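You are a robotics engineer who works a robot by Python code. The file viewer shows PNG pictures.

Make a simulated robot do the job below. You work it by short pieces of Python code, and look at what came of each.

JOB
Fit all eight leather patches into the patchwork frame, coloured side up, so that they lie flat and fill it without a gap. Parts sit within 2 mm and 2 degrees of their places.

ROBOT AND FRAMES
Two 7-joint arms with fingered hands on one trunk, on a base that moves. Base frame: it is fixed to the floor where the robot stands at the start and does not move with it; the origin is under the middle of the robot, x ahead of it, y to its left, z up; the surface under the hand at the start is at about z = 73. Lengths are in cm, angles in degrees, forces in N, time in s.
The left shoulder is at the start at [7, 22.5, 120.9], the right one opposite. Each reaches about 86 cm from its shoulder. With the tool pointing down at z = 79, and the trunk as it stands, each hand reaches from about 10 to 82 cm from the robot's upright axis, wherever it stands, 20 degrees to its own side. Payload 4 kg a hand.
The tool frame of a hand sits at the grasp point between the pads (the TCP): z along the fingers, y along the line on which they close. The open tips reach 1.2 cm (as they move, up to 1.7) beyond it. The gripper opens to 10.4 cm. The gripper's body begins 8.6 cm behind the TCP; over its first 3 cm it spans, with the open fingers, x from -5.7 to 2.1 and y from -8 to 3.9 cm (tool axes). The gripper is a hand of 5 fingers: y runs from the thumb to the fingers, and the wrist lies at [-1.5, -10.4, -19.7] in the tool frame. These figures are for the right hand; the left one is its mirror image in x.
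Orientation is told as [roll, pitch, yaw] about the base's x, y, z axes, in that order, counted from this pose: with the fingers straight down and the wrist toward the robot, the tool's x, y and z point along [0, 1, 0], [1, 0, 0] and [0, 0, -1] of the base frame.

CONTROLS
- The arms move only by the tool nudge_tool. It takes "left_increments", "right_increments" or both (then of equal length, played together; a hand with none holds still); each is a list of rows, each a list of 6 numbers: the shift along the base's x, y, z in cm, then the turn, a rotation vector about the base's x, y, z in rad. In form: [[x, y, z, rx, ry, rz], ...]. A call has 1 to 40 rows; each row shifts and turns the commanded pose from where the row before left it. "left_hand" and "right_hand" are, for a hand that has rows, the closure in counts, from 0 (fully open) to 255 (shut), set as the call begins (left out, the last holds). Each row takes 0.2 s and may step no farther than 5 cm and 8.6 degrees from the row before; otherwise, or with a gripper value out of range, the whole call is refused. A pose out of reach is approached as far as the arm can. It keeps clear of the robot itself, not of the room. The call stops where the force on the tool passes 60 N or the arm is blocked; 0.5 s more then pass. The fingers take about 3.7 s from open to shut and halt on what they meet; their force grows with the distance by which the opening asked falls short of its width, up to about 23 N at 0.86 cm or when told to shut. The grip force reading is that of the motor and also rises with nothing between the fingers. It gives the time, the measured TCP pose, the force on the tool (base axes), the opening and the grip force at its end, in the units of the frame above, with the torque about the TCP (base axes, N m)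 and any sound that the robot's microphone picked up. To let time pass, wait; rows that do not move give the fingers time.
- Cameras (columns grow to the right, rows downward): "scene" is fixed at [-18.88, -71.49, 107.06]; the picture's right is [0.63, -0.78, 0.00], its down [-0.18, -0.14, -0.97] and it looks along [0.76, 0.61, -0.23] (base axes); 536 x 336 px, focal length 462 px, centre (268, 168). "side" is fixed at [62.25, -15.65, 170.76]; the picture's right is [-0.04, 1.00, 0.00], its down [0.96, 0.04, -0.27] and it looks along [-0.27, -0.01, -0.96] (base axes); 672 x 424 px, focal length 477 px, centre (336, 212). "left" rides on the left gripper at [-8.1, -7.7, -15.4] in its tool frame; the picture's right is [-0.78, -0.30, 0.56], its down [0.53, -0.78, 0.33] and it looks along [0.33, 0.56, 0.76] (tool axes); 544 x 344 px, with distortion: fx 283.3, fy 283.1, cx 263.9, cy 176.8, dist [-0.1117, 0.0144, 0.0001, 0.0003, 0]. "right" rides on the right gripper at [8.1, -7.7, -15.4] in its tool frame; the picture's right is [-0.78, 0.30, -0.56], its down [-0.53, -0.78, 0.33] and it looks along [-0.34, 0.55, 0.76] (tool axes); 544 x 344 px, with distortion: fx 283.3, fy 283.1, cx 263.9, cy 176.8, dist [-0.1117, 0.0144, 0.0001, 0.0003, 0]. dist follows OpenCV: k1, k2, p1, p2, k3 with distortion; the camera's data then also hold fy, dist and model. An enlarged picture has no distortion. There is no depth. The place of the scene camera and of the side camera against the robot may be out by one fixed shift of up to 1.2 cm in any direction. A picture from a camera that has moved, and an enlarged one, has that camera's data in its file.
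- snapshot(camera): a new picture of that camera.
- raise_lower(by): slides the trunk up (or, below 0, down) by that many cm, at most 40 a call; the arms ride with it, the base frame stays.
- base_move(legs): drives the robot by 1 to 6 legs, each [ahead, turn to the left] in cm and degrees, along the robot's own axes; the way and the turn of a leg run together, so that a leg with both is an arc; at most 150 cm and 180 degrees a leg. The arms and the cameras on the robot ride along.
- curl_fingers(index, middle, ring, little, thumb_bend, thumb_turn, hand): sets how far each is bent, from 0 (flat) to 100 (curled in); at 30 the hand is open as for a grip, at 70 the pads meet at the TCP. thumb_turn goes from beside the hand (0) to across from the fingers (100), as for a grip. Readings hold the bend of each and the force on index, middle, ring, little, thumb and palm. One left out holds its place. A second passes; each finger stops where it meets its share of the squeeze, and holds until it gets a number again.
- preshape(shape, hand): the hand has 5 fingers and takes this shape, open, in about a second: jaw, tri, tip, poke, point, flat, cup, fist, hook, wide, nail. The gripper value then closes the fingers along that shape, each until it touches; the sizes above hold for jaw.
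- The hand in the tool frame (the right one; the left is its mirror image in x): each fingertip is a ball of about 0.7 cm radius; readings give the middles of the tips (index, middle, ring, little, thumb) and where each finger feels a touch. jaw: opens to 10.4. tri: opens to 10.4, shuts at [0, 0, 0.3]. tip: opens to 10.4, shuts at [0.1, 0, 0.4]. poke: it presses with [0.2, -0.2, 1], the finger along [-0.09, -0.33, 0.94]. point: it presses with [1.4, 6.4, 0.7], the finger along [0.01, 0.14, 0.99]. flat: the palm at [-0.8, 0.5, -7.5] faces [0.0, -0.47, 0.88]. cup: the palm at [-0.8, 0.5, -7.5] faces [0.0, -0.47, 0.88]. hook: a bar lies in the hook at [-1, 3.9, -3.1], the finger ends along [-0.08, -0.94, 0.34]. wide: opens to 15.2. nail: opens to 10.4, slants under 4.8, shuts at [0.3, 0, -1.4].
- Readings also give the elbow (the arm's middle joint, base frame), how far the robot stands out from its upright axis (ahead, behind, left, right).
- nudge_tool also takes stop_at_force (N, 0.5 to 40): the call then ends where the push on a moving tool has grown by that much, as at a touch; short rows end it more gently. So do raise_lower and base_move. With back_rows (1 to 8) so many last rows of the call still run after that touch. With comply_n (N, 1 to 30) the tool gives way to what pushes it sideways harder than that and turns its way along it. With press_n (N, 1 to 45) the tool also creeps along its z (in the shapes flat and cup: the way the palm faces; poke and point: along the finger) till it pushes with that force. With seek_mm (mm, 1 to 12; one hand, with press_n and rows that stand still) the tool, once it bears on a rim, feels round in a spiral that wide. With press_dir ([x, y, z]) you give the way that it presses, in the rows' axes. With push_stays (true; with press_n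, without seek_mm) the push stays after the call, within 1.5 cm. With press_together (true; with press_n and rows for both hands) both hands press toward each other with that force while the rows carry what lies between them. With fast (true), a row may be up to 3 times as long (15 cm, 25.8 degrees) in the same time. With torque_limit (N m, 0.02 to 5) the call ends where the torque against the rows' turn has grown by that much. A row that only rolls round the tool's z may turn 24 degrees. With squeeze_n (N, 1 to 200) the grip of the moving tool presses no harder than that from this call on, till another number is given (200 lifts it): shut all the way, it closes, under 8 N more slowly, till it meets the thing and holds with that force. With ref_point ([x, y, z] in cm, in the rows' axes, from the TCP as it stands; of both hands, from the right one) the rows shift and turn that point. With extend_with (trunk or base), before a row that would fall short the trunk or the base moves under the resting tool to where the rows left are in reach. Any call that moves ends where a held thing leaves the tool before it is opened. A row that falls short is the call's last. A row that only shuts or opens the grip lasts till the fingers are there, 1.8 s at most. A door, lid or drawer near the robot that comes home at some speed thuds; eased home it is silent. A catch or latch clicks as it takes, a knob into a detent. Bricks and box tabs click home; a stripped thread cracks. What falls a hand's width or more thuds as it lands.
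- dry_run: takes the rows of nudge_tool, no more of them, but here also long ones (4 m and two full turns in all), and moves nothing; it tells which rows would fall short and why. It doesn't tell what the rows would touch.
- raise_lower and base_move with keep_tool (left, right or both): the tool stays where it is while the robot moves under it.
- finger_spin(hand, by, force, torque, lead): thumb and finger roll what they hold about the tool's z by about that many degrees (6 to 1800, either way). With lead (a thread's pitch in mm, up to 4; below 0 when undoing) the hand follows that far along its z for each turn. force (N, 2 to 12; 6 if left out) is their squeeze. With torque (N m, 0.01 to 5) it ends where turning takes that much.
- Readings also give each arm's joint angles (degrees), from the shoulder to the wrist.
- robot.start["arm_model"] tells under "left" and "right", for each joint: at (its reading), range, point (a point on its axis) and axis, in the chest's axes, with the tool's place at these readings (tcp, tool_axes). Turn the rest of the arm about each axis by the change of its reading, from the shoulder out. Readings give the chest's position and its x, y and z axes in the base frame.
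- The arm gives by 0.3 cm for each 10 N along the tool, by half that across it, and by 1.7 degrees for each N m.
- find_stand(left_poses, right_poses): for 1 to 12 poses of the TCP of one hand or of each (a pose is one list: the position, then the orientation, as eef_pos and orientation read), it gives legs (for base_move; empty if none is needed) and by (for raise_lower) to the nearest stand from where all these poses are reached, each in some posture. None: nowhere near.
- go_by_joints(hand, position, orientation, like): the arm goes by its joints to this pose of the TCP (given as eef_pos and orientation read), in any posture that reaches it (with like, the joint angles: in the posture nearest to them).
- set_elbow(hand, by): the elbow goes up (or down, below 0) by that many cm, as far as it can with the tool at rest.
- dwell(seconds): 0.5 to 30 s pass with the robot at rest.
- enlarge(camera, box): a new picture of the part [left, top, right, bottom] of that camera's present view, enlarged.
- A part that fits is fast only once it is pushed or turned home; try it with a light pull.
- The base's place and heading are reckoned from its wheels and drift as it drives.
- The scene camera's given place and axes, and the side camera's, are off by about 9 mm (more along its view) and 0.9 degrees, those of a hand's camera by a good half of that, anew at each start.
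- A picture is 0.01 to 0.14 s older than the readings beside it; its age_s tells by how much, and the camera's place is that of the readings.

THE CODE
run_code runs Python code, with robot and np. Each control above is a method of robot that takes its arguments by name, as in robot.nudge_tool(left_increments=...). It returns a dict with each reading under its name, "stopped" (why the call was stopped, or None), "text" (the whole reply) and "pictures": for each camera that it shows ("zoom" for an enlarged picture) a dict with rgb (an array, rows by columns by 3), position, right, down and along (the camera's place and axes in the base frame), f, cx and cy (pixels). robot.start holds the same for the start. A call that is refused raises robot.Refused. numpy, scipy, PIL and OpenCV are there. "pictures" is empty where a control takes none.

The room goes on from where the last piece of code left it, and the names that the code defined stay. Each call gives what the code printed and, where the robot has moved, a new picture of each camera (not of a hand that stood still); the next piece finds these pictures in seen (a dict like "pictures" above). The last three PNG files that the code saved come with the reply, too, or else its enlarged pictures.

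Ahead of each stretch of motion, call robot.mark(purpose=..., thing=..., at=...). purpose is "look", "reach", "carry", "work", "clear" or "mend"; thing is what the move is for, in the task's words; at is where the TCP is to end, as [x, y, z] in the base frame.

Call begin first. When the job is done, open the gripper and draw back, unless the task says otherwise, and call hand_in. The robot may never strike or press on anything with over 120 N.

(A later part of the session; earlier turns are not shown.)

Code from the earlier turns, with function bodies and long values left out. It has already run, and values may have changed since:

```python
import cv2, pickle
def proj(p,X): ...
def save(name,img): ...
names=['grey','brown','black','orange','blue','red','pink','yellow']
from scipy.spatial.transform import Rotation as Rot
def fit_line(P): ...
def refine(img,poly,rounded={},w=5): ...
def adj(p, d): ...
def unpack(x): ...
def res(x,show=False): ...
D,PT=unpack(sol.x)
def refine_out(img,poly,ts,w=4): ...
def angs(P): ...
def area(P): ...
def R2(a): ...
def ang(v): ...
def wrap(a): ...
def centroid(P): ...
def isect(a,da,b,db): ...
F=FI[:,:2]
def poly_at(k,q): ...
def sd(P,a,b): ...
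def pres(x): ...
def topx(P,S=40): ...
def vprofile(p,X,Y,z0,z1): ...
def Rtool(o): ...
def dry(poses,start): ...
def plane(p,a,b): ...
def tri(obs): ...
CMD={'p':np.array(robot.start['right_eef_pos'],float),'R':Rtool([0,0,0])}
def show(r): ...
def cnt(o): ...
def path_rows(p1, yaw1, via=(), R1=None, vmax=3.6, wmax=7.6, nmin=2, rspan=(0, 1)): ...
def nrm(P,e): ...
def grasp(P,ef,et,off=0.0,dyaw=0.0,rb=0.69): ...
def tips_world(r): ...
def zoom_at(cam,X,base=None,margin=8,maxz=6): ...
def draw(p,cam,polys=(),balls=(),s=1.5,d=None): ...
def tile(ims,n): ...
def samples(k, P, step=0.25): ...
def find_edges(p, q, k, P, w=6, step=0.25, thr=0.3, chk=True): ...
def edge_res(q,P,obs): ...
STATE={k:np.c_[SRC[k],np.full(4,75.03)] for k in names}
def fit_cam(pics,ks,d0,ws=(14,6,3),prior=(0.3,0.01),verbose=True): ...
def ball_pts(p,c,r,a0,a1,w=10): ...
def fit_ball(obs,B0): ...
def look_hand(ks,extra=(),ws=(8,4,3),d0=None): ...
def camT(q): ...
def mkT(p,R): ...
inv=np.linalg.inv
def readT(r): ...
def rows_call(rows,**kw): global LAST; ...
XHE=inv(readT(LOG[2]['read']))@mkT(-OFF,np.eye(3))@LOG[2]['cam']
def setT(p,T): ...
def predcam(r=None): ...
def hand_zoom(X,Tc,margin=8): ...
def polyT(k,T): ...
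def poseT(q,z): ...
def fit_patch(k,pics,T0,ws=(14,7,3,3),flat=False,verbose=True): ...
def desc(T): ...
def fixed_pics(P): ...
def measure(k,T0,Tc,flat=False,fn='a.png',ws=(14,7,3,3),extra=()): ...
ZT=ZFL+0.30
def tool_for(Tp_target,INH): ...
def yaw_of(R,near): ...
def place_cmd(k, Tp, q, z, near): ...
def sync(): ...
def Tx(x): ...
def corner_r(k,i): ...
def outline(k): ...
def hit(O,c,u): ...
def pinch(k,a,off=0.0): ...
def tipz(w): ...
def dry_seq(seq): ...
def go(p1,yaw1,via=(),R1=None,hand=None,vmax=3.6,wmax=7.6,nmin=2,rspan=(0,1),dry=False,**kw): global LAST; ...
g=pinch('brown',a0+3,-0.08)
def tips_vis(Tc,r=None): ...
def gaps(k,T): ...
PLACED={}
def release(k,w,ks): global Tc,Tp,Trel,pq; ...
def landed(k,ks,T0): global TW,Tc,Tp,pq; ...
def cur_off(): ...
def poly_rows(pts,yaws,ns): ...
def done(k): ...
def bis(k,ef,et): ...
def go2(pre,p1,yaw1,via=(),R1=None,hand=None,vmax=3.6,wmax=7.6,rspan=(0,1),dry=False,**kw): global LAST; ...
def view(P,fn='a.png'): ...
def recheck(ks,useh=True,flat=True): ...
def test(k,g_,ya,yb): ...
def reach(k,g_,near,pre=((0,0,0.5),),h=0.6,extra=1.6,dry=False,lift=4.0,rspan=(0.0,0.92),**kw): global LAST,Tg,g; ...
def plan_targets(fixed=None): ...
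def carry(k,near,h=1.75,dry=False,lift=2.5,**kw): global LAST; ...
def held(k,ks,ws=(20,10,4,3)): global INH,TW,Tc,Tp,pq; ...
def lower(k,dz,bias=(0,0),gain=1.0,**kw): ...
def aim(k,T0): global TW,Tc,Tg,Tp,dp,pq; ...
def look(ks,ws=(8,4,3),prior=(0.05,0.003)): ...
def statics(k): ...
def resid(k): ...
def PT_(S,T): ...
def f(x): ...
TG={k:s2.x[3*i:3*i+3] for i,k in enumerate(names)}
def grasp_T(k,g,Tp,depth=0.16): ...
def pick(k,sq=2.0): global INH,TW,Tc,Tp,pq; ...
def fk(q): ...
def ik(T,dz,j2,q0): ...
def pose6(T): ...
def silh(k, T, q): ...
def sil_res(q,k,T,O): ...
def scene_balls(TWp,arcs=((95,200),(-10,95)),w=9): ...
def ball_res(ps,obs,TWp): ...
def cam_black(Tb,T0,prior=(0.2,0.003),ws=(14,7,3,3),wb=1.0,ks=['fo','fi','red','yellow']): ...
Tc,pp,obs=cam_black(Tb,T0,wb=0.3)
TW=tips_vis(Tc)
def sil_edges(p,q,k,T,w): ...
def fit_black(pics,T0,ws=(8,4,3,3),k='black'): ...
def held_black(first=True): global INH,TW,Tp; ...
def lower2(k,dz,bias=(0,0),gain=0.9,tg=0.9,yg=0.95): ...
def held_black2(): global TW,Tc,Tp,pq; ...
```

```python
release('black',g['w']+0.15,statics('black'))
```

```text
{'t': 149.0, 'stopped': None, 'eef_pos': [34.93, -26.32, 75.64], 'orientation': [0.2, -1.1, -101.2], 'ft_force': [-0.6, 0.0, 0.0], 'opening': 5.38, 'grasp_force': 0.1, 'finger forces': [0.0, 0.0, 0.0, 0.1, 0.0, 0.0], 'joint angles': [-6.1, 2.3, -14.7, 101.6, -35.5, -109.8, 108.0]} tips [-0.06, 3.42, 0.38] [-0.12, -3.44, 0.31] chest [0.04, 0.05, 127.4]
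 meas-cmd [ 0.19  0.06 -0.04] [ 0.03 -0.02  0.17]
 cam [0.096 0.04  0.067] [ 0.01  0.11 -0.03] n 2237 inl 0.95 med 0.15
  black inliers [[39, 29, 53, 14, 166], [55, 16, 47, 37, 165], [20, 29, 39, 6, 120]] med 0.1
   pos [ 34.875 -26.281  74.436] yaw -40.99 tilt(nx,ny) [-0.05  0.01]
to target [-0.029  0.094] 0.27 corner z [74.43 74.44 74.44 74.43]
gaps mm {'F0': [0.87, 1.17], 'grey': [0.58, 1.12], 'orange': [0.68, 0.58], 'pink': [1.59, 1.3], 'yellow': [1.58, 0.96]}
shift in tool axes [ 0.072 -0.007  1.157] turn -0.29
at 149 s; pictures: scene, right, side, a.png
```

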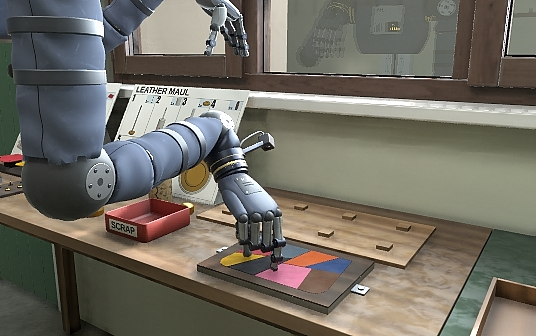

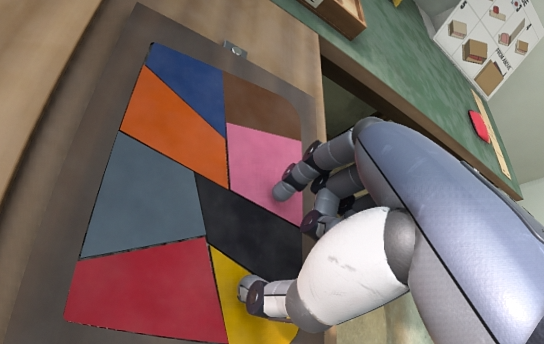

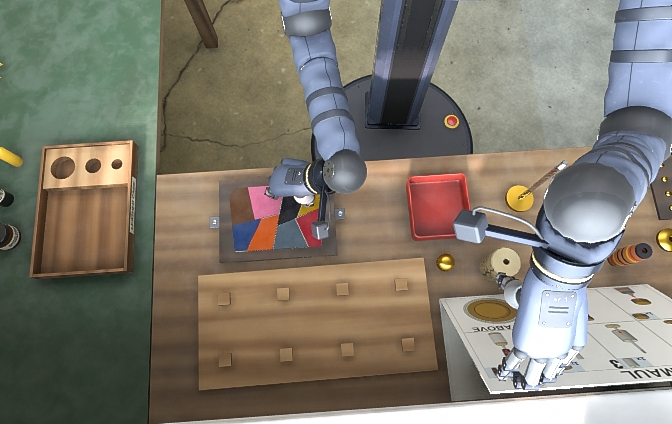

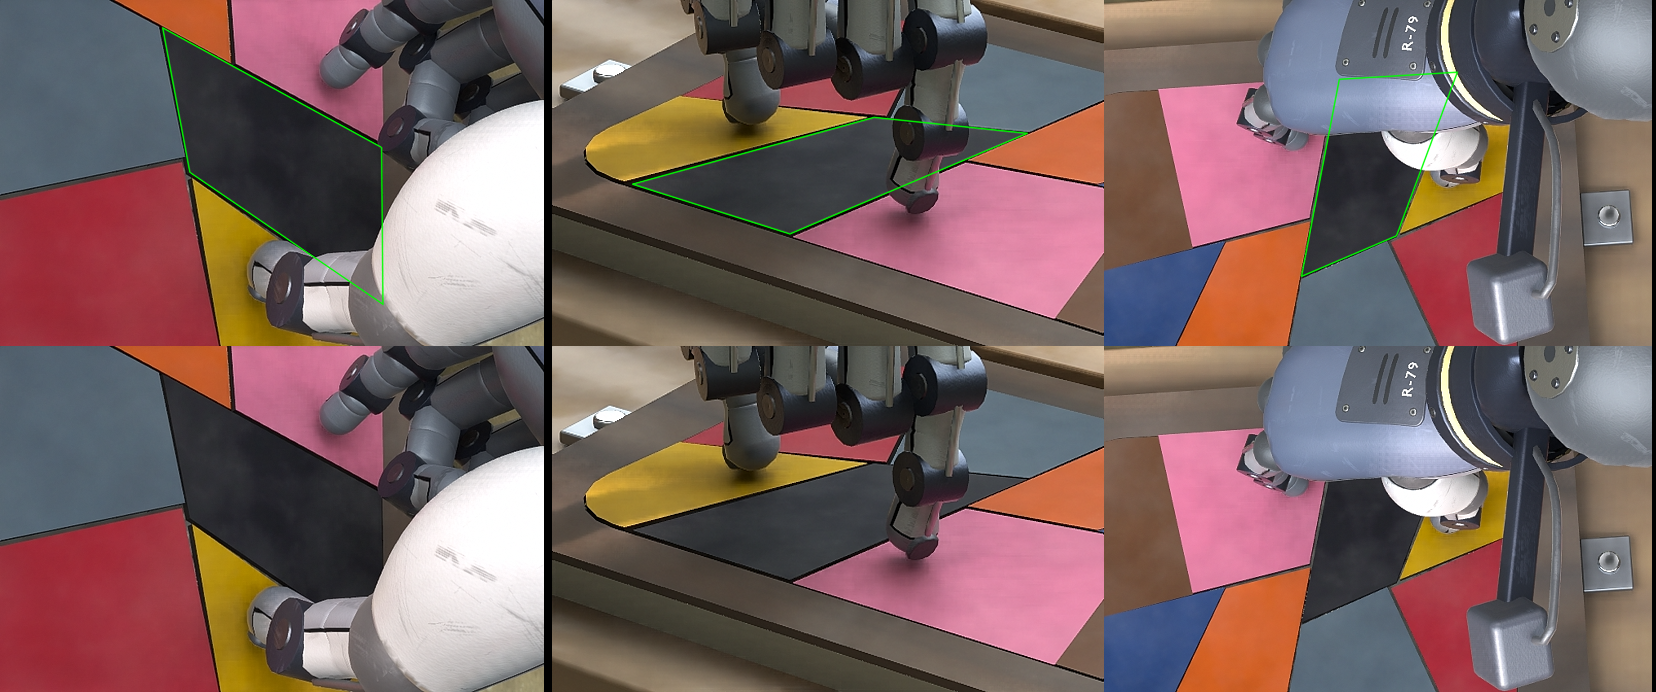

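```python
done('black')
recheck(names,useh=True,flat=True)
print('tips',TW, 'pink centre',PLACED['pink'][:3,3]);print(np.round(STATE['pink'],2))
print(F)
print({k:np.round(TG[k],3).tolist() for k in names})
sv=dict(PLACED);PLACED.clear()
for k in names: print('nominal',k,gaps(k,poseT(TG[k],ZT)))
PLACED.update(sv)
```

```text
grey inliers [[35, 29, 48, 52, 164], [35, 14, 7, 39, 100], [28, 29, 48, 52, 164]] med 0.08
   pos [ 42.259 -26.429  74.435] yaw 64.82 tilt(nx,ny) [0. 0.]
  brown inliers [[35, 42, 10, 53, 140], [35, 42, 10, 53, 140], [35, 42, 10, 53, 140]] med 0.18
   pos [ 36.083 -37.006  74.435] yaw -140.71 tilt(nx,ny) [0. 0.]
  black inliers [[38, 31, 50, 18, 162], [57, 15, 47, 37, 163], [19, 31, 39, 5, 119]] med 0.09
   pos [ 34.872 -26.281  74.435] yaw -40.96 tilt(nx,ny) [0. 0.]
  orange inliers [[53, 27, 54, 39, 173], [53, 26, 54, 38, 171], [53, 26, 54, 39, 172]] med 0.15
   pos [ 42.043 -31.484  74.435] yaw 119.29 tilt(nx,ny) [0. 0.]
  blue inliers [[53, 13, 37, 45, 148], [53, 13, 37, 45, 148], [53, 13, 37, 45, 148]] med 0.13
   pos [ 42.154 -35.691  74.435] yaw -76.03 tilt(nx,ny) [0. 0.]
  red inliers [[60, 14, 48, 39, 164], [11, 0, 10, 31, 52], [6, 14, 48, 29, 102]] med 0.14
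   pos [ 40.207 -21.859  74.435] yaw -100.05 tilt(nx,ny) [0. 0.]
  pink inliers [[31, 46, 37, 53, 169], [56, 32, 37, 53, 179], [32, 27, 37, 53, 149]] med 0.08
   pos [ 34.693 -31.769  74.435] yaw 29.28 tilt(nx,ny) [0. 0.]
  yellow inliers [[40, 22, 0, 0, 62], [24, 55, 0, 19, 98], [36, 20, 0, 0, 56]] med 0.13
   pos [ 34.075 -21.947  74.435] yaw -172.17 tilt(nx,ny) [0. 0.]
grey err mm [ 0.29 -0.84] deg 0.48  {'F2': [0.88, 0.29], 'black': [0.57, 1.11], 'orange': [0.75, 1.17], 'red': [1.42, 1.26]}
brown err mm [-0.39 -0.76] deg -0.02  {'F0': [0.24, 0.35], 'F3': [0.06, 0.08], 'blue': [0.08, 0.37], 'pink': [-0.06, 0.01]}
black err mm [ 0.26 -0.94] deg -0.25  {'F0': [0.85, 1.13], 'grey': [0.57, 1.11], 'orange': [0.65, 0.56], 'pink': [1.52, 1.3], 'yellow': [0.91, 2.58]}
orange err mm [ 0.21 -1.07] deg -0.06  {'F2': [0.66, 0.72], 'grey': [0.75, 1.17], 'black': [0.65, 0.56], 'blue': [0.43, 0.8], 'pink': [1.77, 1.71]}
blue err mm [-0.93 -0.64] deg -0.35  {'F2': [1.74, 1.84], 'F3': [0.08, 0.45], 'brown': [0.08, 0.37], 'orange': [0.43, 0.8], 'pink': [0.98, 0.88]}
red err mm [0.61 0.09] deg 0.63  {'F1': [1.11, 0.23], 'F2': [0.27, -0.01], 'grey': [1.42, 1.26], 'yellow': [-0.0, 2.07]}
pink err mm [-0.71 -1.58] deg -0.04  {'F0': [-0.15, -0.09], 'brown': [-0.06, 0.01], 'black': [1.52, 1.3], 'orange': [1.77, 1.71], 'blue': [0.98, 0.88]}
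yellow err mm [0.34 0.44] deg -1.45  {'F0': [1.01, 1.69], 'F1': [-0.55, 0.73], 'black': [0.91, 2.58], 'red': [-0.0, 2.07]}
tips [[ 34.13577986 -29.74841397  75.52934719]
 [ 35.40984686 -23.0074792   75.46114369]] pink centre [ 34.69304909 -31.76906883  74.435     ]
[[ 31.96 -35.84  74.44]
 [ 31.17 -28.13  74.44]
 [ 37.53 -28.86  74.44]
 [ 39.   -33.79  74.44]]
[[ 32.39371294 -39.96429078]
 [ 30.33647353 -19.90039977]
 [ 44.12428174 -19.70123103]
 [ 45.93632237 -37.36196434]]
{'grey': [42.23, -26.345, 64.341], 'brown': [36.122, -36.93, -140.693], 'black': [34.846, -26.187, -40.714], 'orange': [42.022, -31.377, 119.348], 'blue': [42.247, -35.627, -75.686], 'red': [40.146, -21.868, -100.679], 'pink': [34.764, -31.611, 29.325], 'yellow': [34.041, -21.992, -170.729]}
nominal grey {'F2': [0.77, 0.77], 'black?': [0.67, 0.72], 'orange?': [0.68, 0.64], 'red?': [0.66, 0.68]}
nominal brown {'F0': [0.72, 0.81], 'F3': [0.74, 0.74], 'blue?': [0.68, 0.69], 'pink?': [0.64, 0.68]}
nominal black {'F0': [0.74, 0.8], 'grey?': [0.67, 0.72], 'orange?': [0.69, 0.68], 'pink?': [0.65, 0.66], 'yellow?': [0.64, 0.7]}
nominal orange {'F2': [0.77, 0.77], 'grey?': [0.68, 0.64], 'black?': [0.69, 0.68], 'blue?': [0.67, 0.67], 'pink?': [0.72, 0.67]}
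nominal blue {'F2': [0.77, 0.72], 'F3': [0.73, 0.78], 'brown?': [0.68, 0.69], 'orange?': [0.67, 0.67], 'pink?': [0.66, 0.64]}
nominal red {'F1': [0.71, 0.75], 'F2': [0.7, 0.7], 'grey?': [0.66, 0.68], 'yellow?': [0.59, 0.65]}
nominal pink {'F0': [0.75, 0.75], 'brown?': [0.64, 0.68], 'black?': [0.65, 0.66], 'orange?': [0.72, 0.67], 'blue?': [0.66, 0.64]}
nominal yellow {'F0': [0.71, 0.7], 'F1': [0.79, 0.74], 'black?': [0.64, 0.7], 'red?': [0.59, 0.65]}
at 149 s; pictures: 1170_zoom.png, 1171_zoom.png, 1172_zoom.png
```

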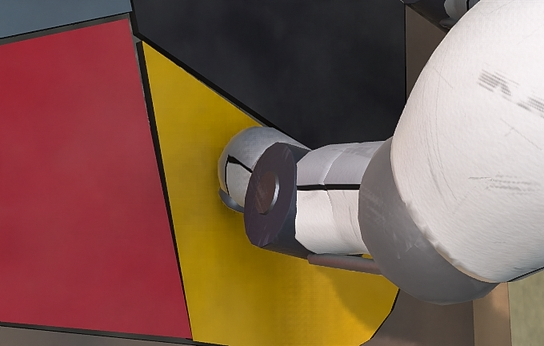

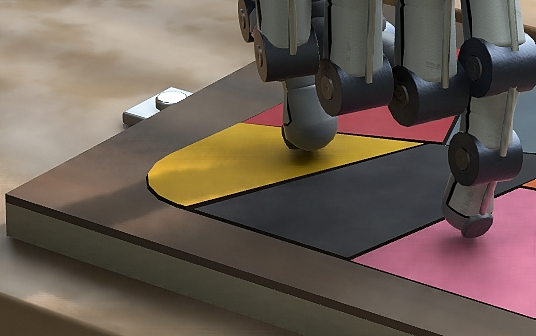

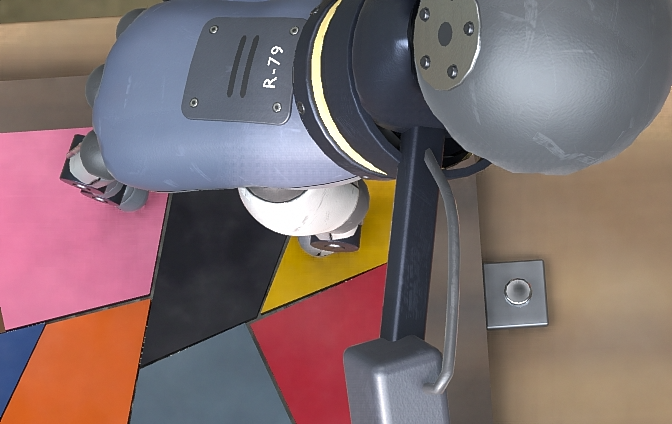

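```python
Tt=Tc@inv(XHE)
NI=np.array([0.0,3.8,1.24]);NT=np.array([-0.12,-3.85,1.27])
W=lambda p,T=None:(Tt if T is None else T)[:3,:3]@p+(Tt if T is None else T)[:3,3]
print(W(NI),W(NT),Tt[:3,3])
ims=[]
for N,B in((NI,TW[0]),(NT,TW[1])):
    for p in (adj(zoom_at('scene',B),D['scene']),hand_zoom(B,Tc,14)):
        c=proj(p,B);x0=int(np.clip(c[0]-110,0,p['rgb'].shape[1]-220));y0=int(np.clip(c[1]-90,0,p['rgb'].shape[0]-220))
        if p['f']>2000: x0=int(c[0]-55);y0=int(c[1]-45);n=110
        else: n=220
        im=cv2.resize((255*(p['rgb'][y0:y0+n,x0:x0+n]/255.)**0.7).astype(np.uint8),(440,440),interpolation=cv2.INTER_CUBIC)
        for dx in(-0.3,0,0.3):
            X=W(N+[dx,0,0]);u=(proj(p,X)-[x0,y0])*440/n;cv2.circle(im,tuple(np.round(u).astype(int)),2,(255,0,0),-1)
            u=(proj(p,np.r_[X[:2],ZT])-[x0,y0])*440/n;cv2.circle(im,tuple(np.round(u).astype(int)),2,(0,255,0),-1)
        ims.append(im)
save('a.png',tile(ims,4))
Ty,pq=measure('yellow',PLACED['yellow'],Tc,fn='b.png',ws=(8,4,3,3));print(np.round(polyT('yellow',Ty),2))
```

```text
[ 34.11892798 -30.15002648  74.67727712] [ 35.48740191 -22.62465918  74.49308685] [ 34.85991025 -26.39830984  75.8405344 ]
  yellow inliers [[40, 22, 0, 0, 62], [24, 55, 0, 19, 98], [36, 20, 0, 0, 57]] med 0.05
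   pos [ 34.078 -21.954  74.442] yaw -172.11 tilt(nx,ny) [ 0.01 -0.03]
[[ 35.77 -19.9   74.44]
 [ 38.11 -24.97  74.44]
 [ 30.72 -22.58  74.44]
 [ 30.5  -19.85  74.44]]
at 149 s; pictures: a.png, b.png
```

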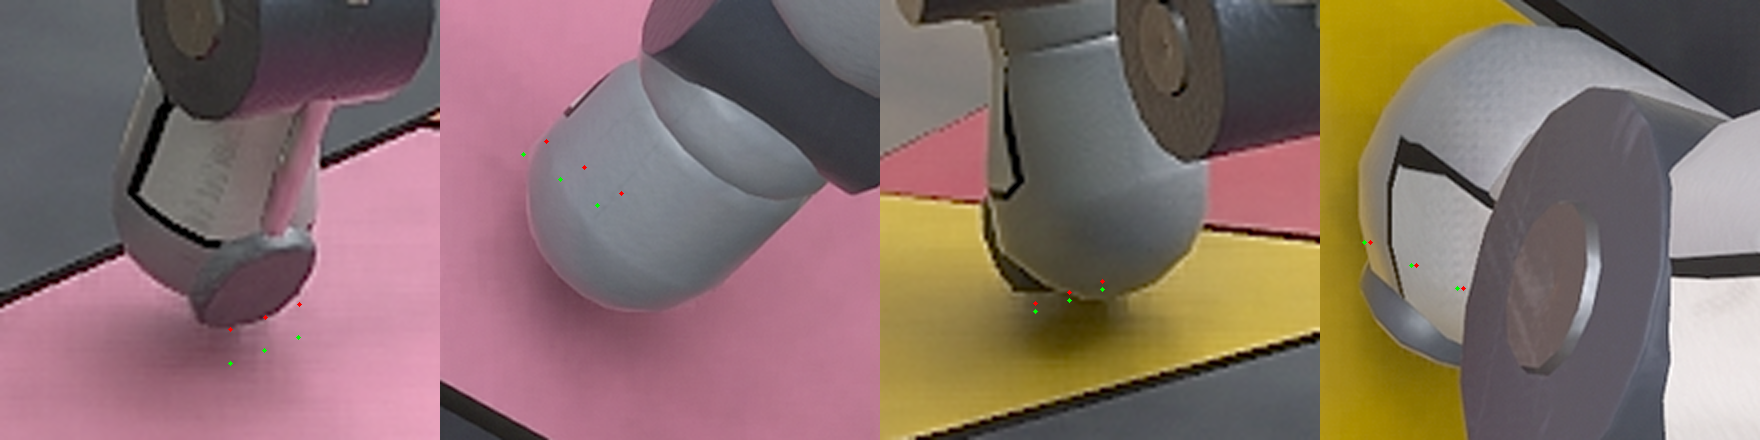

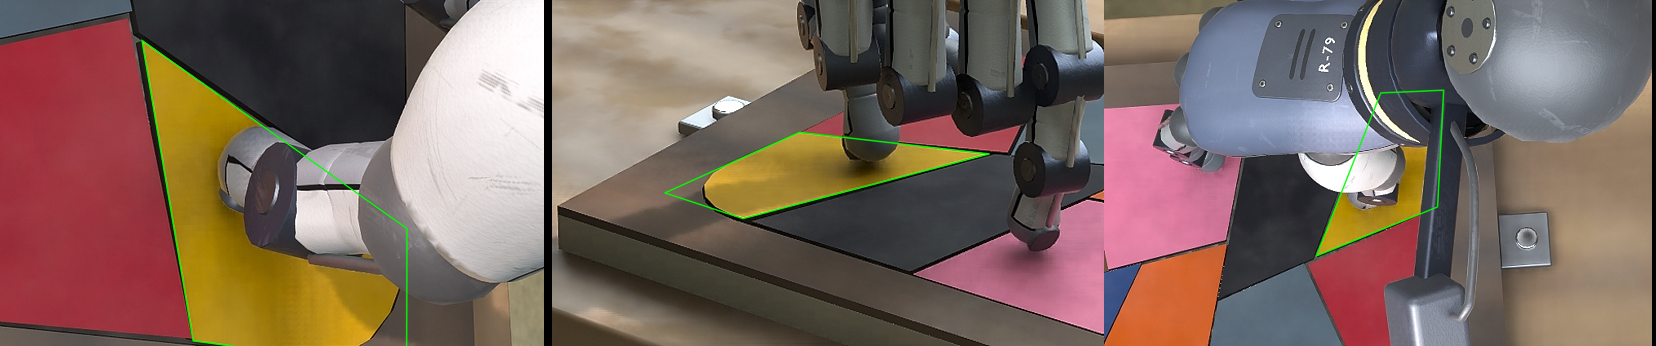

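```python
NI=np.array([0.05,3.72,1.235]);NT=np.array([-0.08,-3.95,1.31])
OC=np.array([0.08,-0.01,0.18])
R1=Rot.from_euler('z',CMD['yaw'],degrees=True).as_matrix()@Rtool([0,2.5,0]);print(R1@[0,1,0], R1@NI,R1@NT)
cp=np.array([35.05,-30.25,ZT-0.03]);p1=cp-R1@NI-OC;print(p1-CMD['p'])
rv=Rot.from_matrix(R1@CMD['R'].T).as_rotvec();d=p1-CMD['p']
rows=[[0,0,0.25,*(rv*0.3)],[d[0]*0.7,d[1]*0.7,0.12,*(rv*0.5)],[d[0]*0.3,d[1]*0.3,-0.12,*(rv*0.2)],[0,0,(d[2]-0.25)*0.6,0,0,0],[0,0,(d[2]-0.25)*0.4,0,0,0]]
print(np.round(rows,3),robot.dry_run(right_increments=[list(map(float,x)) for x in rows])['text'].split('\n')[0])
robot.mark(purpose='work',thing='pink leather patch',at=[float(v) for v in p1+[0.03,0.1,0]])
r=rows_call(rows);print(r['right_touch'])
def chk(ks):
    global Tc,Tt,TW
    Tc,_=look(['fo','fi']+[n for n in names if n not in ks[:1]],ws=(20,10,4,3),prior=(0.3,0.01));Tt=Tc@inv(XHE);TW=tips_vis(Tc)
    print('nails',np.round(W(NI),3),np.round(W(NT),3),'tips',np.round(TW,3).tolist(),'vis-cmd',np.round(cur_off(),3))
    recheck(ks);view(STATE[ks[0]])
chk(['pink','yellow'])
```

```text
[-0.19692087 -0.97944858 -0.04361939] [-0.67290835 -3.60059103 -1.39608867] [ 0.71066997  3.94061094 -1.13645659]
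[ 0.89887603 -0.25942642 -0.06277201]
[[ 0.     0.     0.25   0.019 -0.003  0.   ]
 [ 0.629 -0.182  0.12   0.031 -0.005  0.   ]
 [ 0.27  -0.078 -0.12   0.013 -0.002  0.   ]
 [ 0.     0.    -0.188  0.     0.     0.   ]
 [ 0.     0.    -0.125  0.     0.     0.   ]] every row is in reach
{'t': 150.3, 'stopped': None, 'eef_pos': [35.87, -26.57, 75.68], 'orientation': [0.2, 2.5, -101.1], 'ft_force': [-1.1, 0.2, 2.3], 'opening': 5.34, 'grasp_force': 0.0, 'finger forces': [2.4, 0.1, 0.0, 0.0, 0.1, 0.0], 'joint angles': [-5.5, 2.4, -12.1, 102.2, -32.0, -108.3, 106.4]} tips [-0.06, 3.42, 0.38] [-0.12, -3.44, 0.31] chest [-0.05, -0.01, 127.3]
 meas-cmd [0.23 0.07 0.06] [-0.04 -0.2   0.26]
[[0.23, 3.62, 1.17], None, None, None, None]
 cam [0.135 0.02  0.066] [-0.08  0.01  0.11] n 2131 inl 0.94 med 0.16
nails [ 35.138 -30.242  74.483] [ 36.504 -22.697  74.745] tips [[35.078, -29.963, 75.35], [36.353, -23.232, 75.722]] vis-cmd [0.155 0.    0.259]
  pink inliers [[10, 38, 37, 52, 140], [56, 34, 37, 53, 181], [26, 20, 37, 53, 136]] med 0.09
   pos [ 34.692 -31.772  74.435] yaw 29.30 tilt(nx,ny) [0. 0.]
  yellow inliers [[40, 17, 0, 0, 57], [30, 55, 0, 19, 104], [25, 13, 0, 5, 44]] med 0.11
   pos [ 34.075 -21.946  74.435] yaw -172.16 tilt(nx,ny) [0. 0.]
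pink err mm [-0.72 -1.6 ] deg -0.03  {'F0': [-0.15, -0.11], 'brown': [-0.08, -0.03], 'black': [1.56, 1.32], 'orange': [1.79, 1.72], 'blue': [0.99, 0.89]}
yellow err mm [0.34 0.46] deg -1.43  {'F0': [1.01, 1.68], 'F1': [-0.55, 0.72], 'black': [0.93, 2.59], 'red': [-0.01, 2.05]}
at 150 s; pictures: scene, right, side, a.png
```

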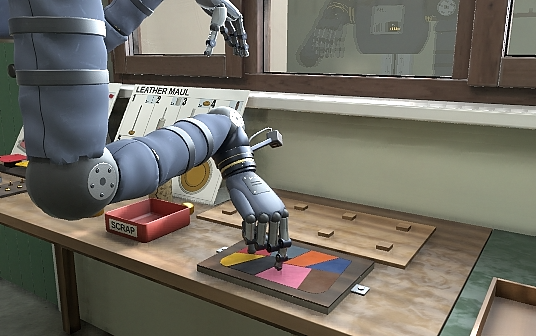

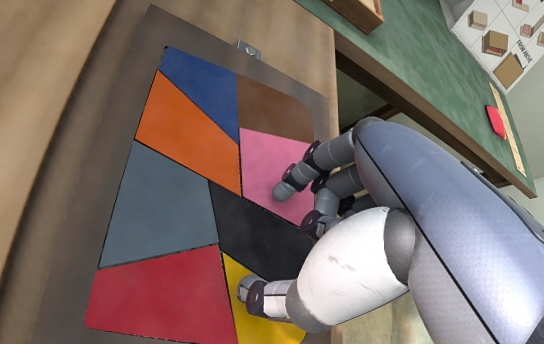

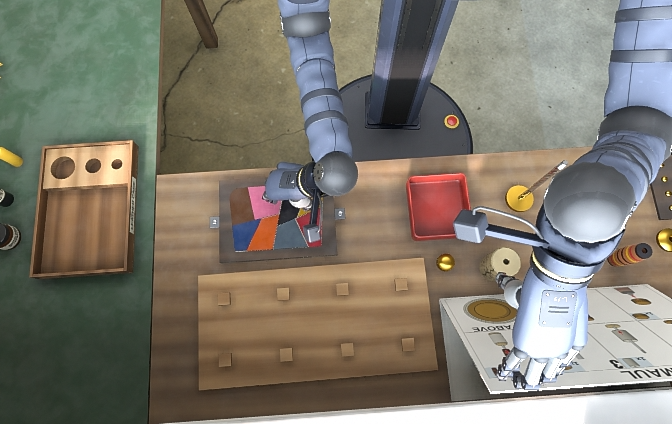

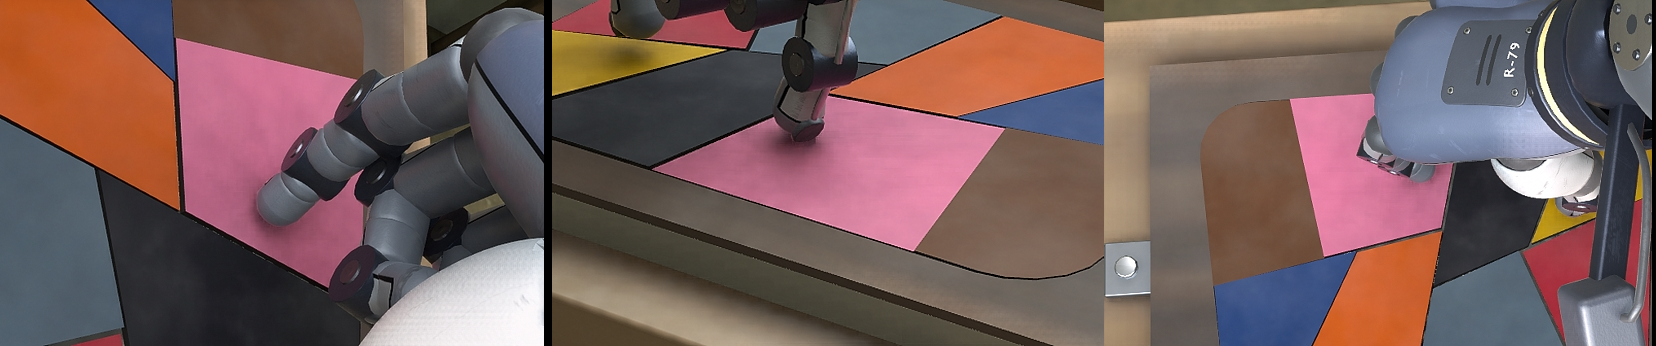

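```python
r=rows_call([[0.02,0.08,0,0,0,0],[0.02,0.08,0,0,0,0]]);print(r['right_touch'])
chk(['pink','black','blue'])
```

```text
{'t': 150.9, 'stopped': None, 'eef_pos': [35.69, -26.21, 75.67], 'orientation': [0.1, 2.5, -101.1], 'ft_force': [-0.5, -0.3, 1.4], 'opening': 5.27, 'grasp_force': 0.1, 'finger forces': [0.7, 0.1, 0.1, 0.0, 0.0, 0.1], 'joint angles': [-5.5, 2.2, -12.3, 102.2, -32.1, -108.4, 106.5]} tips [-0.01, 3.27, 0.44] [-0.12, -3.44, 0.31] chest [-0.03, -0.02, 127.28]
 meas-cmd [0.01 0.27 0.05] [-0.02 -0.1   0.26]
[[0.31, 3.53, 1.22], None, None, None, None]
 cam [ 0.027 -0.159  0.115] [-0.07  0.02  0.09] n 2160 inl 0.95 med 0.17
nails [ 35.09  -30.047  74.432] [ 36.454 -22.502  74.693] tips [[35.11, -29.628, 75.246], [36.305, -23.037, 75.67]] vis-cmd [0.068 0.035 0.208]
  pink inliers [[11, 38, 37, 52, 143], [56, 33, 37, 53, 179], [27, 21, 37, 53, 138]] med 0.1
   pos [ 34.721 -31.613  74.435] yaw 29.29 tilt(nx,ny) [0. 0.]
  black inliers [[33, 29, 59, 10, 150], [50, 13, 38, 37, 152], [14, 22, 37, 0, 99]] med 0.13
   pos [ 34.873 -26.269  74.435] yaw -40.84 tilt(nx,ny) [0. 0.]
  blue inliers [[53, 13, 37, 45, 148], [53, 13, 37, 45, 148], [53, 13, 37, 45, 148]] med 0.14
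   pos [ 42.152 -35.692  74.435] yaw -76.03 tilt(nx,ny) [0. 0.]
pink err mm [-0.43 -0.02] deg -0.04  {'F0': [0.3, 0.35], 'brown': [1.36, 1.42], 'black': [-0.02, -0.1], 'orange': [1.05, 0.99], 'blue': [0.25, 0.15]}
black err mm [ 0.27 -0.82] deg -0.12  {'F0': [0.9, 1.06], 'grey': [0.49, 0.94], 'orange': [0.83, 0.8], 'pink': [-0.02, -0.1], 'yellow': [0.76, 2.59]}
blue err mm [-0.95 -0.66] deg -0.34  {'F2': [1.76, 1.85], 'F3': [0.07, 0.44], 'brown': [0.06, 0.35], 'orange': [0.46, 0.82], 'pink': [0.25, 0.15]}
at 151 s; pictures: scene, side, a.png
```

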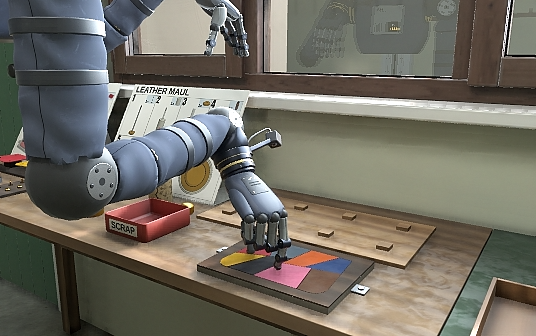

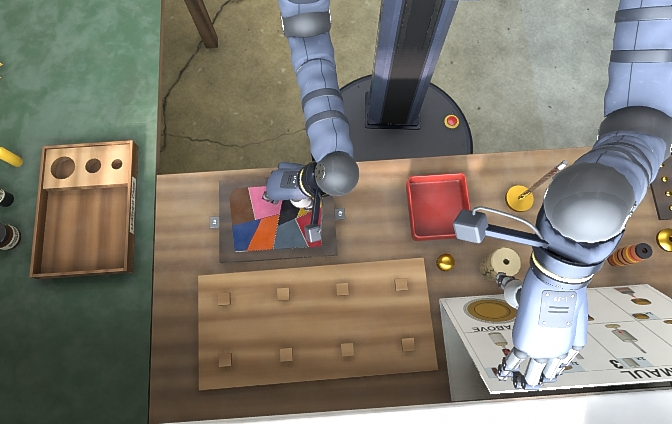

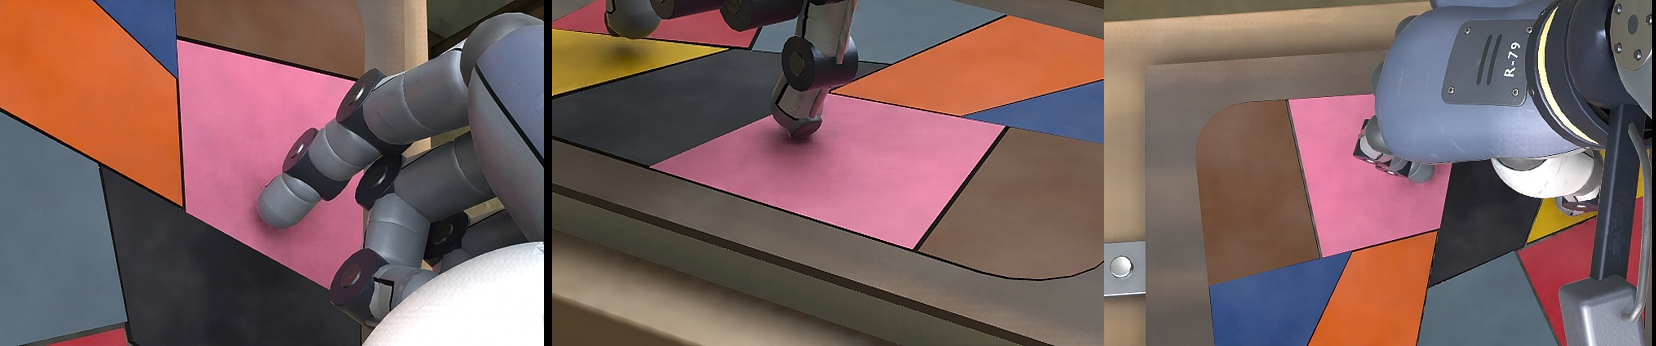

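```python
NT=np.array([-0.08,-3.9,1.275]);OC=np.array([0.06,0.0,0.18])
R1=Rot.from_euler('z',CMD['yaw'],degrees=True).as_matrix()@Rtool([0,-2.2,0])
cp=np.array([32.15,-21.6,ZT-0.02]);p1=cp-R1@NT-OC;print(p1-CMD['p'],'index nail',p1+OC+R1@NI)
rv=Rot.from_matrix(R1@CMD['R'].T).as_rotvec();d=p1-CMD['p']
rows=[[0,0,0.3,*(rv*0.15)],[d[0]*0.2,d[1]*0.2,0.35,*(rv*0.25)],[d[0]*0.5,d[1]*0.5,0.0,*(rv*0.35)],[d[0]*0.3,d[1]*0.3,-0.2,*(rv*0.25)],[0,0,(d[2]-0.45)*0.65,0,0,0],[0,0,(d[2]-0.45)*0.35,0,0,0]]
dr=robot.dry_run(right_increments=[list(map(float,x)) for x in rows])['text'];print(np.round(rows,3),dr.split('\n')[0])
assert dr.startswith('every row is in reach'),dr
robot.mark(purpose='mend',thing='yellow leather patch',at=[float(v) for v in p1+[0,-0.1,0]])
r=rows_call(rows);print(r['right_touch'])
chk(['yellow','pink','black','red'])
```

```text
[-4.27283828  1.09092752  0.037684  ] index nail [ 30.77718654 -29.08917462  74.74748562]
[[ 0.000e+00  0.000e+00  3.000e-01 -1.200e-02  2.000e-03  0.000e+00]
 [-8.550e-01  2.180e-01  3.500e-01 -2.000e-02  4.000e-03  0.000e+00]
 [-2.136e+00  5.450e-01  0.000e+00 -2.800e-02  6.000e-03  0.000e+00]
 [-1.282e+00  3.270e-01 -2.000e-01 -2.000e-02  4.000e-03  0.000e+00]
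 [ 0.000e+00  0.000e+00 -2.680e-01  0.000e+00  0.000e+00  0.000e+00]
 [ 0.000e+00  0.000e+00 -1.440e-01  0.000e+00  0.000e+00  0.000e+00]] every row is in reach
{'t': 152.6, 'stopped': None, 'eef_pos': [31.39, -25.17, 75.74], 'orientation': [0.2, -2.2, -101.0], 'ft_force': [0.1, -0.3, 0.3], 'opening': 5.26, 'grasp_force': 0.1, 'finger forces': [0.0, 0.1, 0.0, 0.0, 0.2, 0.1], 'joint angles': [-11.4, 2.3, -17.2, 105.7, -37.7, -110.5, 110.3]} tips [-0.01, 3.27, 0.44] [-0.12, -3.44, 0.31] chest [-0.03, -0.02, 127.3]
 meas-cmd [-0.02  0.22  0.08] [-0.04 -0.2   0.37]
Traceback (most recent call last):
  File "code108", line 9, in <module>
    r=rows_call(rows);print(r['right_touch'])
                            ~^^^^^^^^^^^^^^^
KeyError: 'right_touch'
at 153 s; pictures: scene, right, side
```

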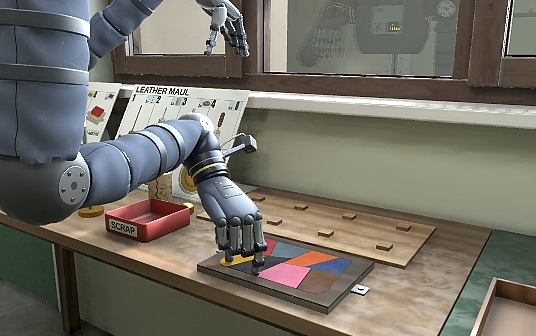

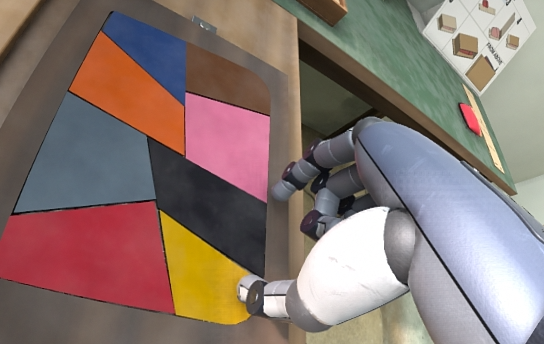

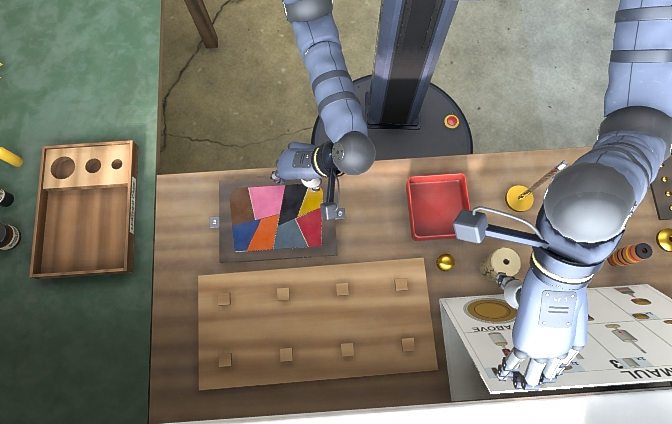

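```python
chk(['yellow','pink','black','red'])
```

```text
cam [-0.023 -0.126  0.121] [-0.15 -0.03  0.12] n 2393 inl 0.95 med 0.2
nails [ 30.808 -29.051  74.755] [ 32.155 -21.557  74.435] tips [[30.839, -28.569, 75.533], [32.03, -21.965, 75.416]] vis-cmd [0.073 0.039 0.194]
  yellow inliers [[40, 50, 0, 19, 109], [0, 38, 0, 0, 39], [39, 50, 0, 14, 103]] med 0.17
   pos [ 34.067 -21.95   74.435] yaw -172.17 tilt(nx,ny) [0. 0.]
  pink inliers [[56, 46, 37, 53, 192], [52, 39, 37, 53, 181], [56, 46, 37, 53, 192]] med 0.13
   pos [ 34.735 -31.586  74.435] yaw 29.30 tilt(nx,ny) [0. 0.]
  black inliers [[55, 29, 64, 6, 190], [36, 24, 57, 36, 169], [35, 16, 63, 27, 180]] med 0.24
   pos [ 34.865 -26.243  74.435] yaw -40.73 tilt(nx,ny) [0. 0.]
  red inliers [[60, 9, 43, 39, 156], [1, 14, 48, 6, 70], [45, 14, 48, 33, 146]] med 0.18
   pos [ 40.204 -21.863  74.435] yaw -100.06 tilt(nx,ny) [0. 0.]
yellow err mm [0.26 0.42] deg -1.44  {'F0': [0.93, 1.61], 'F1': [-0.53, 0.75], 'black': [0.41, 2.4], 'red': [0.04, 2.1]}
pink err mm [-0.29  0.26] deg -0.03  {'F0': [0.47, 0.51], 'brown': [1.59, 1.64], 'black': [-0.12, -0.09], 'orange': [0.85, 0.78], 'blue': [0.04, -0.06]}
black err mm [ 0.2  -0.56] deg -0.01  {'F0': [0.88, 0.94], 'grey': [0.42, 0.8], 'orange': [1.14, 1.15], 'pink': [-0.12, -0.09], 'yellow': [0.41, 2.4]}
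red err mm [0.58 0.05] deg 0.62  {'F1': [1.14, 0.29], 'F2': [0.31, 0.03], 'grey': [1.39, 1.25], 'yellow': [0.04, 2.1]}
at 153 s; pictures: a.png
```

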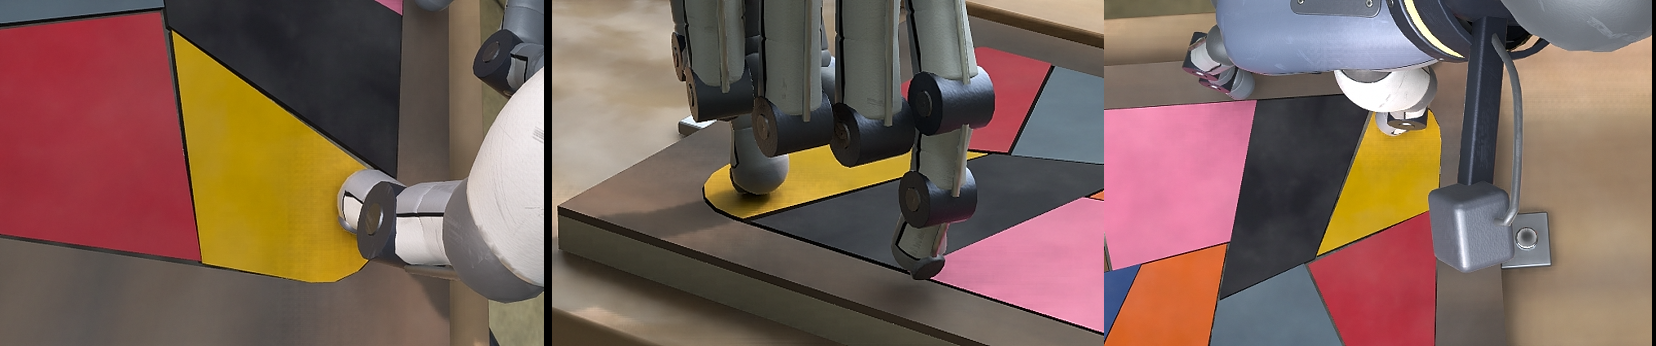

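```python
r=rows_call([[0,0,-0.07,0,0,0],[0,-0.05,0,0,0,0],[0,-0.04,0,0,0,0]]);print(r.get('right_touch'))
chk(['yellow','black','red'])
```

```text
{'t': 153.6, 'stopped': None, 'eef_pos': [31.54, -25.37, 75.54], 'orientation': [0.2, -2.0, -101.2], 'ft_force': [-0.2, -0.4, 1.3], 'opening': 5.29, 'grasp_force': 0.1, 'finger forces': [0.0, 0.0, 0.0, 0.1, 0.7, 0.1], 'joint angles': [-11.4, 2.3, -17.0, 105.7, -37.6, -110.4, 110.2]} tips [-0.08, 3.41, 0.37] [-0.04, -3.56, 0.34] chest [-0.02, -0.03, 127.3]
 meas-cmd [ 0.13  0.11 -0.05] [ 0.16 -0.24  0.17]
[None, None, None, None, [0.43, -3.93, 1.2]]
 cam [ 0.162  0.019 -0.008] [ 0.06 -0.03 -0.  ] n 2408 inl 0.95 med 0.15
nails [ 30.824 -29.147  74.718] [ 32.169 -21.652  74.407] tips [[30.758, -28.788, 75.571], [32.145, -21.96, 75.354]] vis-cmd [0.087 0.032 0.231]
  yellow inliers [[40, 49, 0, 19, 108], [1, 38, 0, 0, 41], [39, 50, 0, 15, 104]] med 0.11
   pos [ 34.056 -22.071  74.435] yaw -171.40 tilt(nx,ny) [0. 0.]
  black inliers [[54, 29, 64, 11, 181], [40, 25, 56, 36, 165], [52, 19, 62, 24, 174]] med 0.22
   pos [ 34.868 -26.227  74.435] yaw -40.94 tilt(nx,ny) [0. 0.]
  red inliers [[60, 10, 36, 36, 148], [2, 14, 48, 5, 69], [44, 14, 48, 30, 145]] med 0.1
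   pos [ 40.204 -21.849  74.435] yaw -100.17 tilt(nx,ny) [0. 0.]
yellow err mm [ 0.15 -0.79] deg -0.67  {'F0': [0.73, 1.04], 'F1': [1.16, 1.73], 'black': [-0.2, 0.45], 'red': [0.96, 2.16]}
black err mm [ 0.22 -0.4 ] deg -0.23  {'F0': [0.87, 1.13], 'grey': [0.35, 0.88], 'orange': [1.19, 1.12], 'pink': [0.18, -0.03], 'yellow': [-0.2, 0.45]}
red err mm [0.58 0.19] deg 0.51  {'F1': [0.92, 0.23], 'F2': [0.26, 0.03], 'grey': [1.44, 1.43], 'yellow': [0.96, 2.16]}
at 154 s; pictures: scene, side, a.png
```

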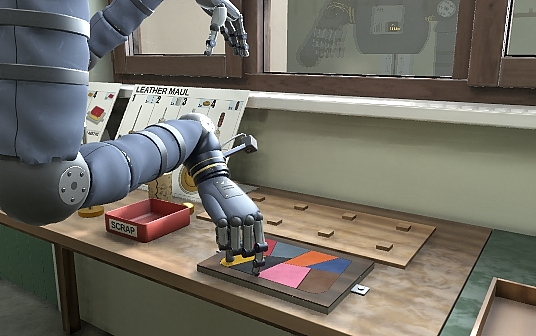

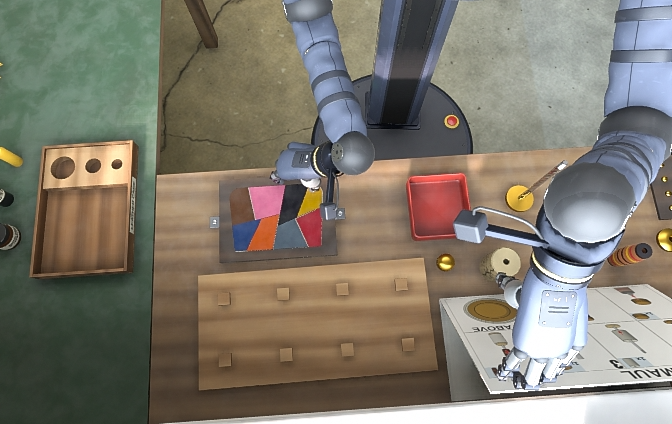

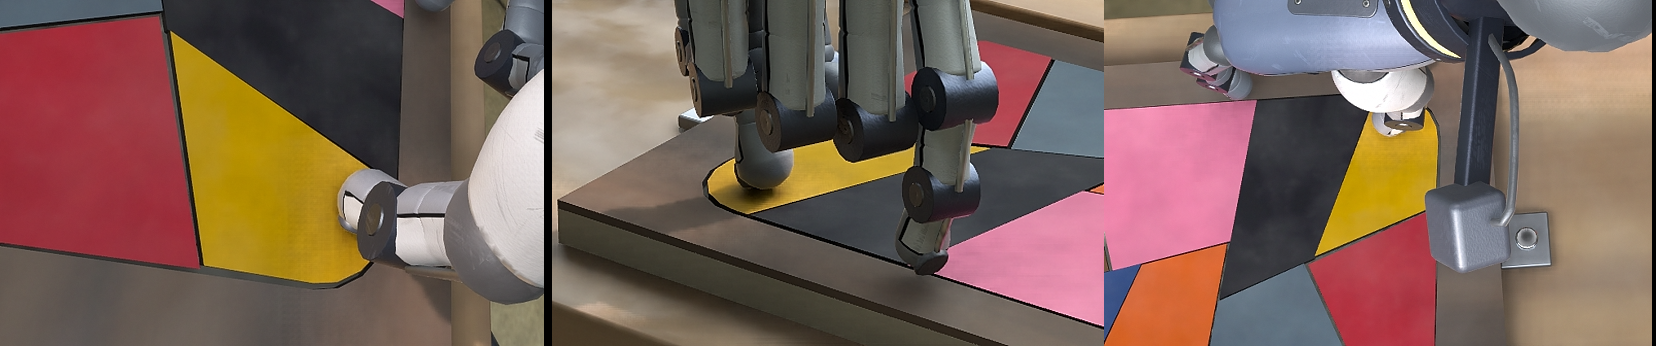

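```python
pe=CMD['p']+[-1,-2,15]
sv=dict(CMD);CMD['p']=CMD['p']+[0,0.03,1.4]
opts=[]
for yaw,pit in((-101,-2.2),(-95,-15),(-90,-25),(-80,-30)):
    R1=Rot.from_euler('z',yaw,degrees=True).as_matrix()@Rtool([0,pit,0])
    dr=go(pe,yaw,R1=R1,dry=True);print(yaw,pit,dr);opts.append((yaw,R1,dr))
CMD.update(sv)
yaw,R1,dr=[o for o in opts[1:] if o[2][1].startswith('every row')][0]
robot.mark(purpose='clear',thing='patchwork frame',at=[float(v) for v in pe])
rows_call([[0,0.03,0.4,0,0,0],[0,0,1.0,0,0,0]])
go(pe,yaw,R1=R1,hand=0)
recheck(names,useh=False,flat=False)
```

```text
-101 -2.2 (6, "right hand would fall short: row 5, 6 (row 5: the arm would meet the robot's body; short by 2.1 cm and 0.0 degrees; the last pose is in reach with the trunk moved by 5.0 cm; with extend_with the robot looks for a place from which the rows are in reach)")
-95 -15 (6, 'every row is in reach')
-90 -25 (7, 'every row is in reach')
-80 -30 (9, 'every row is in reach')
{'t': 154.7, 'stopped': None, 'eef_pos': [31.5, -25.21, 76.94], 'orientation': [0.3, -2.1, -101.1], 'ft_force': [0.2, 1.2, 0.5], 'opening': 5.27, 'grasp_force': 0.1, 'finger forces': [0.0, 0.0, 0.0, 0.1, 0.1, 0.1], 'joint angles': [-11.4, 2.3, -17.3, 108.2, -38.3, -112.5, 108.7]} tips [-0.08, 3.41, 0.37] [-0.02, -3.35, 0.31] chest [-0.03, -0.03, 127.3]
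 meas-cmd [ 0.09  0.24 -0.05] [ 0.04 -0.31  0.28]
{'t': 156.3, 'stopped': None, 'eef_pos': [30.5, -27.09, 89.24], 'orientation': [-0.1, -13.7, -95.5], 'ft_force': [0.7, 0.8, -0.1], 'opening': 9.63, 'grasp_force': 0.0, 'finger forces': [0.0, 0.1, 0.0, 0.0, 0.0, 0.0], 'joint angles': [-12.8, -8.8, -15.7, 124.3, -68.9, -115.3, 79.1]} tips [0.01, 5.76, 0.18] [0.04, -6.04, 0.22] chest [0.1, 0.06, 127.46]
 rows 6 meas-cmd [ 0.09  0.39 -1.35] [ 1.3  -0.02 -0.52]
  grey inliers [[35, 29, 48, 52, 164], [28, 29, 48, 52, 164]] med 0.1
   pos [ 42.257 -26.428  74.441] yaw 64.80 tilt(nx,ny) [ 0.05 -0.08]
  brown inliers [[35, 42, 5, 53, 140], [35, 42, 8, 53, 140]] med 0.11
   pos [ 36.081 -37.011  74.449] yaw -140.63 tilt(nx,ny) [0.2  0.04]
  black inliers [[57, 28, 64, 36, 189], [57, 13, 64, 36, 188]] med 0.19
   pos [ 34.864 -26.226  74.439] yaw -40.94 tilt(nx,ny) [-0.02 -0.14]
  orange inliers [[53, 26, 54, 38, 171], [53, 27, 54, 39, 173]] med 0.09
   pos [ 42.038 -31.486  74.439] yaw 119.27 tilt(nx,ny) [-0.01 -0.05]
  blue inliers [[53, 13, 37, 45, 148], [53, 13, 37, 45, 148]] med 0.14
   pos [ 42.155 -35.694  74.439] yaw -76.04 tilt(nx,ny) [0.05 0.04]
  red inliers [[60, 14, 48, 44, 166], [60, 14, 48, 32, 161]] med 0.11
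   pos [ 40.202 -21.853  74.44 ] yaw -100.20 tilt(nx,ny) [-0.05  0.  ]
  pink inliers [[56, 46, 37, 53, 192], [56, 46, 37, 53, 192]] med 0.1
   pos [ 34.734 -31.581  74.436] yaw 29.28 tilt(nx,ny) [-0.02  0.03]
  yellow inliers [[39, 55, 0, 19, 113], [40, 56, 0, 19, 115]] med 0.06
   pos [ 34.06  -22.078  74.445] yaw -171.34 tilt(nx,ny) [ 0.06 -0.02]
grey err mm [ 0.27 -0.83] deg 0.46 [74.43 74.44 74.45 74.45] {'F2': [0.88, 0.31], 'black': [0.39, 0.9], 'orange': [0.78, 1.2], 'red': [1.4, 1.39]}
brown err mm [-0.41 -0.81] deg 0.06 [74.44 74.44 74.46 74.46] {'F0': [0.26, 0.3], 'F3': [0.07, -0.02], 'blue': [0.07, 0.43], 'pink': [1.62, 1.79]}
black err mm [ 0.18 -0.39] deg -0.23 [74.45 74.44 74.43 74.43] {'F0': [0.83, 1.09], 'grey': [0.39, 0.9], 'orange': [1.2, 1.13], 'pink': [0.12, -0.08], 'yellow': [-0.2, 0.37]}
orange err mm [ 0.16 -1.09] deg -0.08 [74.44 74.44 74.44 74.44] {'F2': [0.7, 0.77], 'grey': [0.78, 1.2], 'black': [1.2, 1.13], 'blue': [0.44, 0.79], 'pink': [0.81, 0.74]}
blue err mm [-0.92 -0.68] deg -0.35 [74.44 74.44 74.44 74.44] {'F2': [1.73, 1.83], 'F3': [0.04, 0.42], 'brown': [0.07, 0.43], 'orange': [0.44, 0.79], 'pink': [0.06, -0.03]}
red err mm [0.56 0.15] deg 0.48 [74.44 74.44 74.44 74.44] {'F1': [0.93, 0.28], 'F2': [0.27, 0.05], 'grey': [1.4, 1.39], 'yellow': [0.96, 2.07]}
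pink err mm [-0.31  0.31] deg -0.04 [74.44 74.43 74.44 74.44] {'F0': [0.45, 0.51], 'brown': [1.62, 1.79], 'black': [0.12, -0.08], 'orange': [0.81, 0.74], 'blue': [0.06, -0.03]}
yellow err mm [ 0.19 -0.86] deg -0.61 [74.44 74.44 74.45 74.45] {'F0': [0.77, 1.05], 'F1': [1.28, 1.79], 'black': [-0.2, 0.37], 'red': [0.96, 2.07]}
at 158 s; pictures: scene, right, side, 1281_zoom.png, 1282_zoom.png, 1283_zoom.png
```

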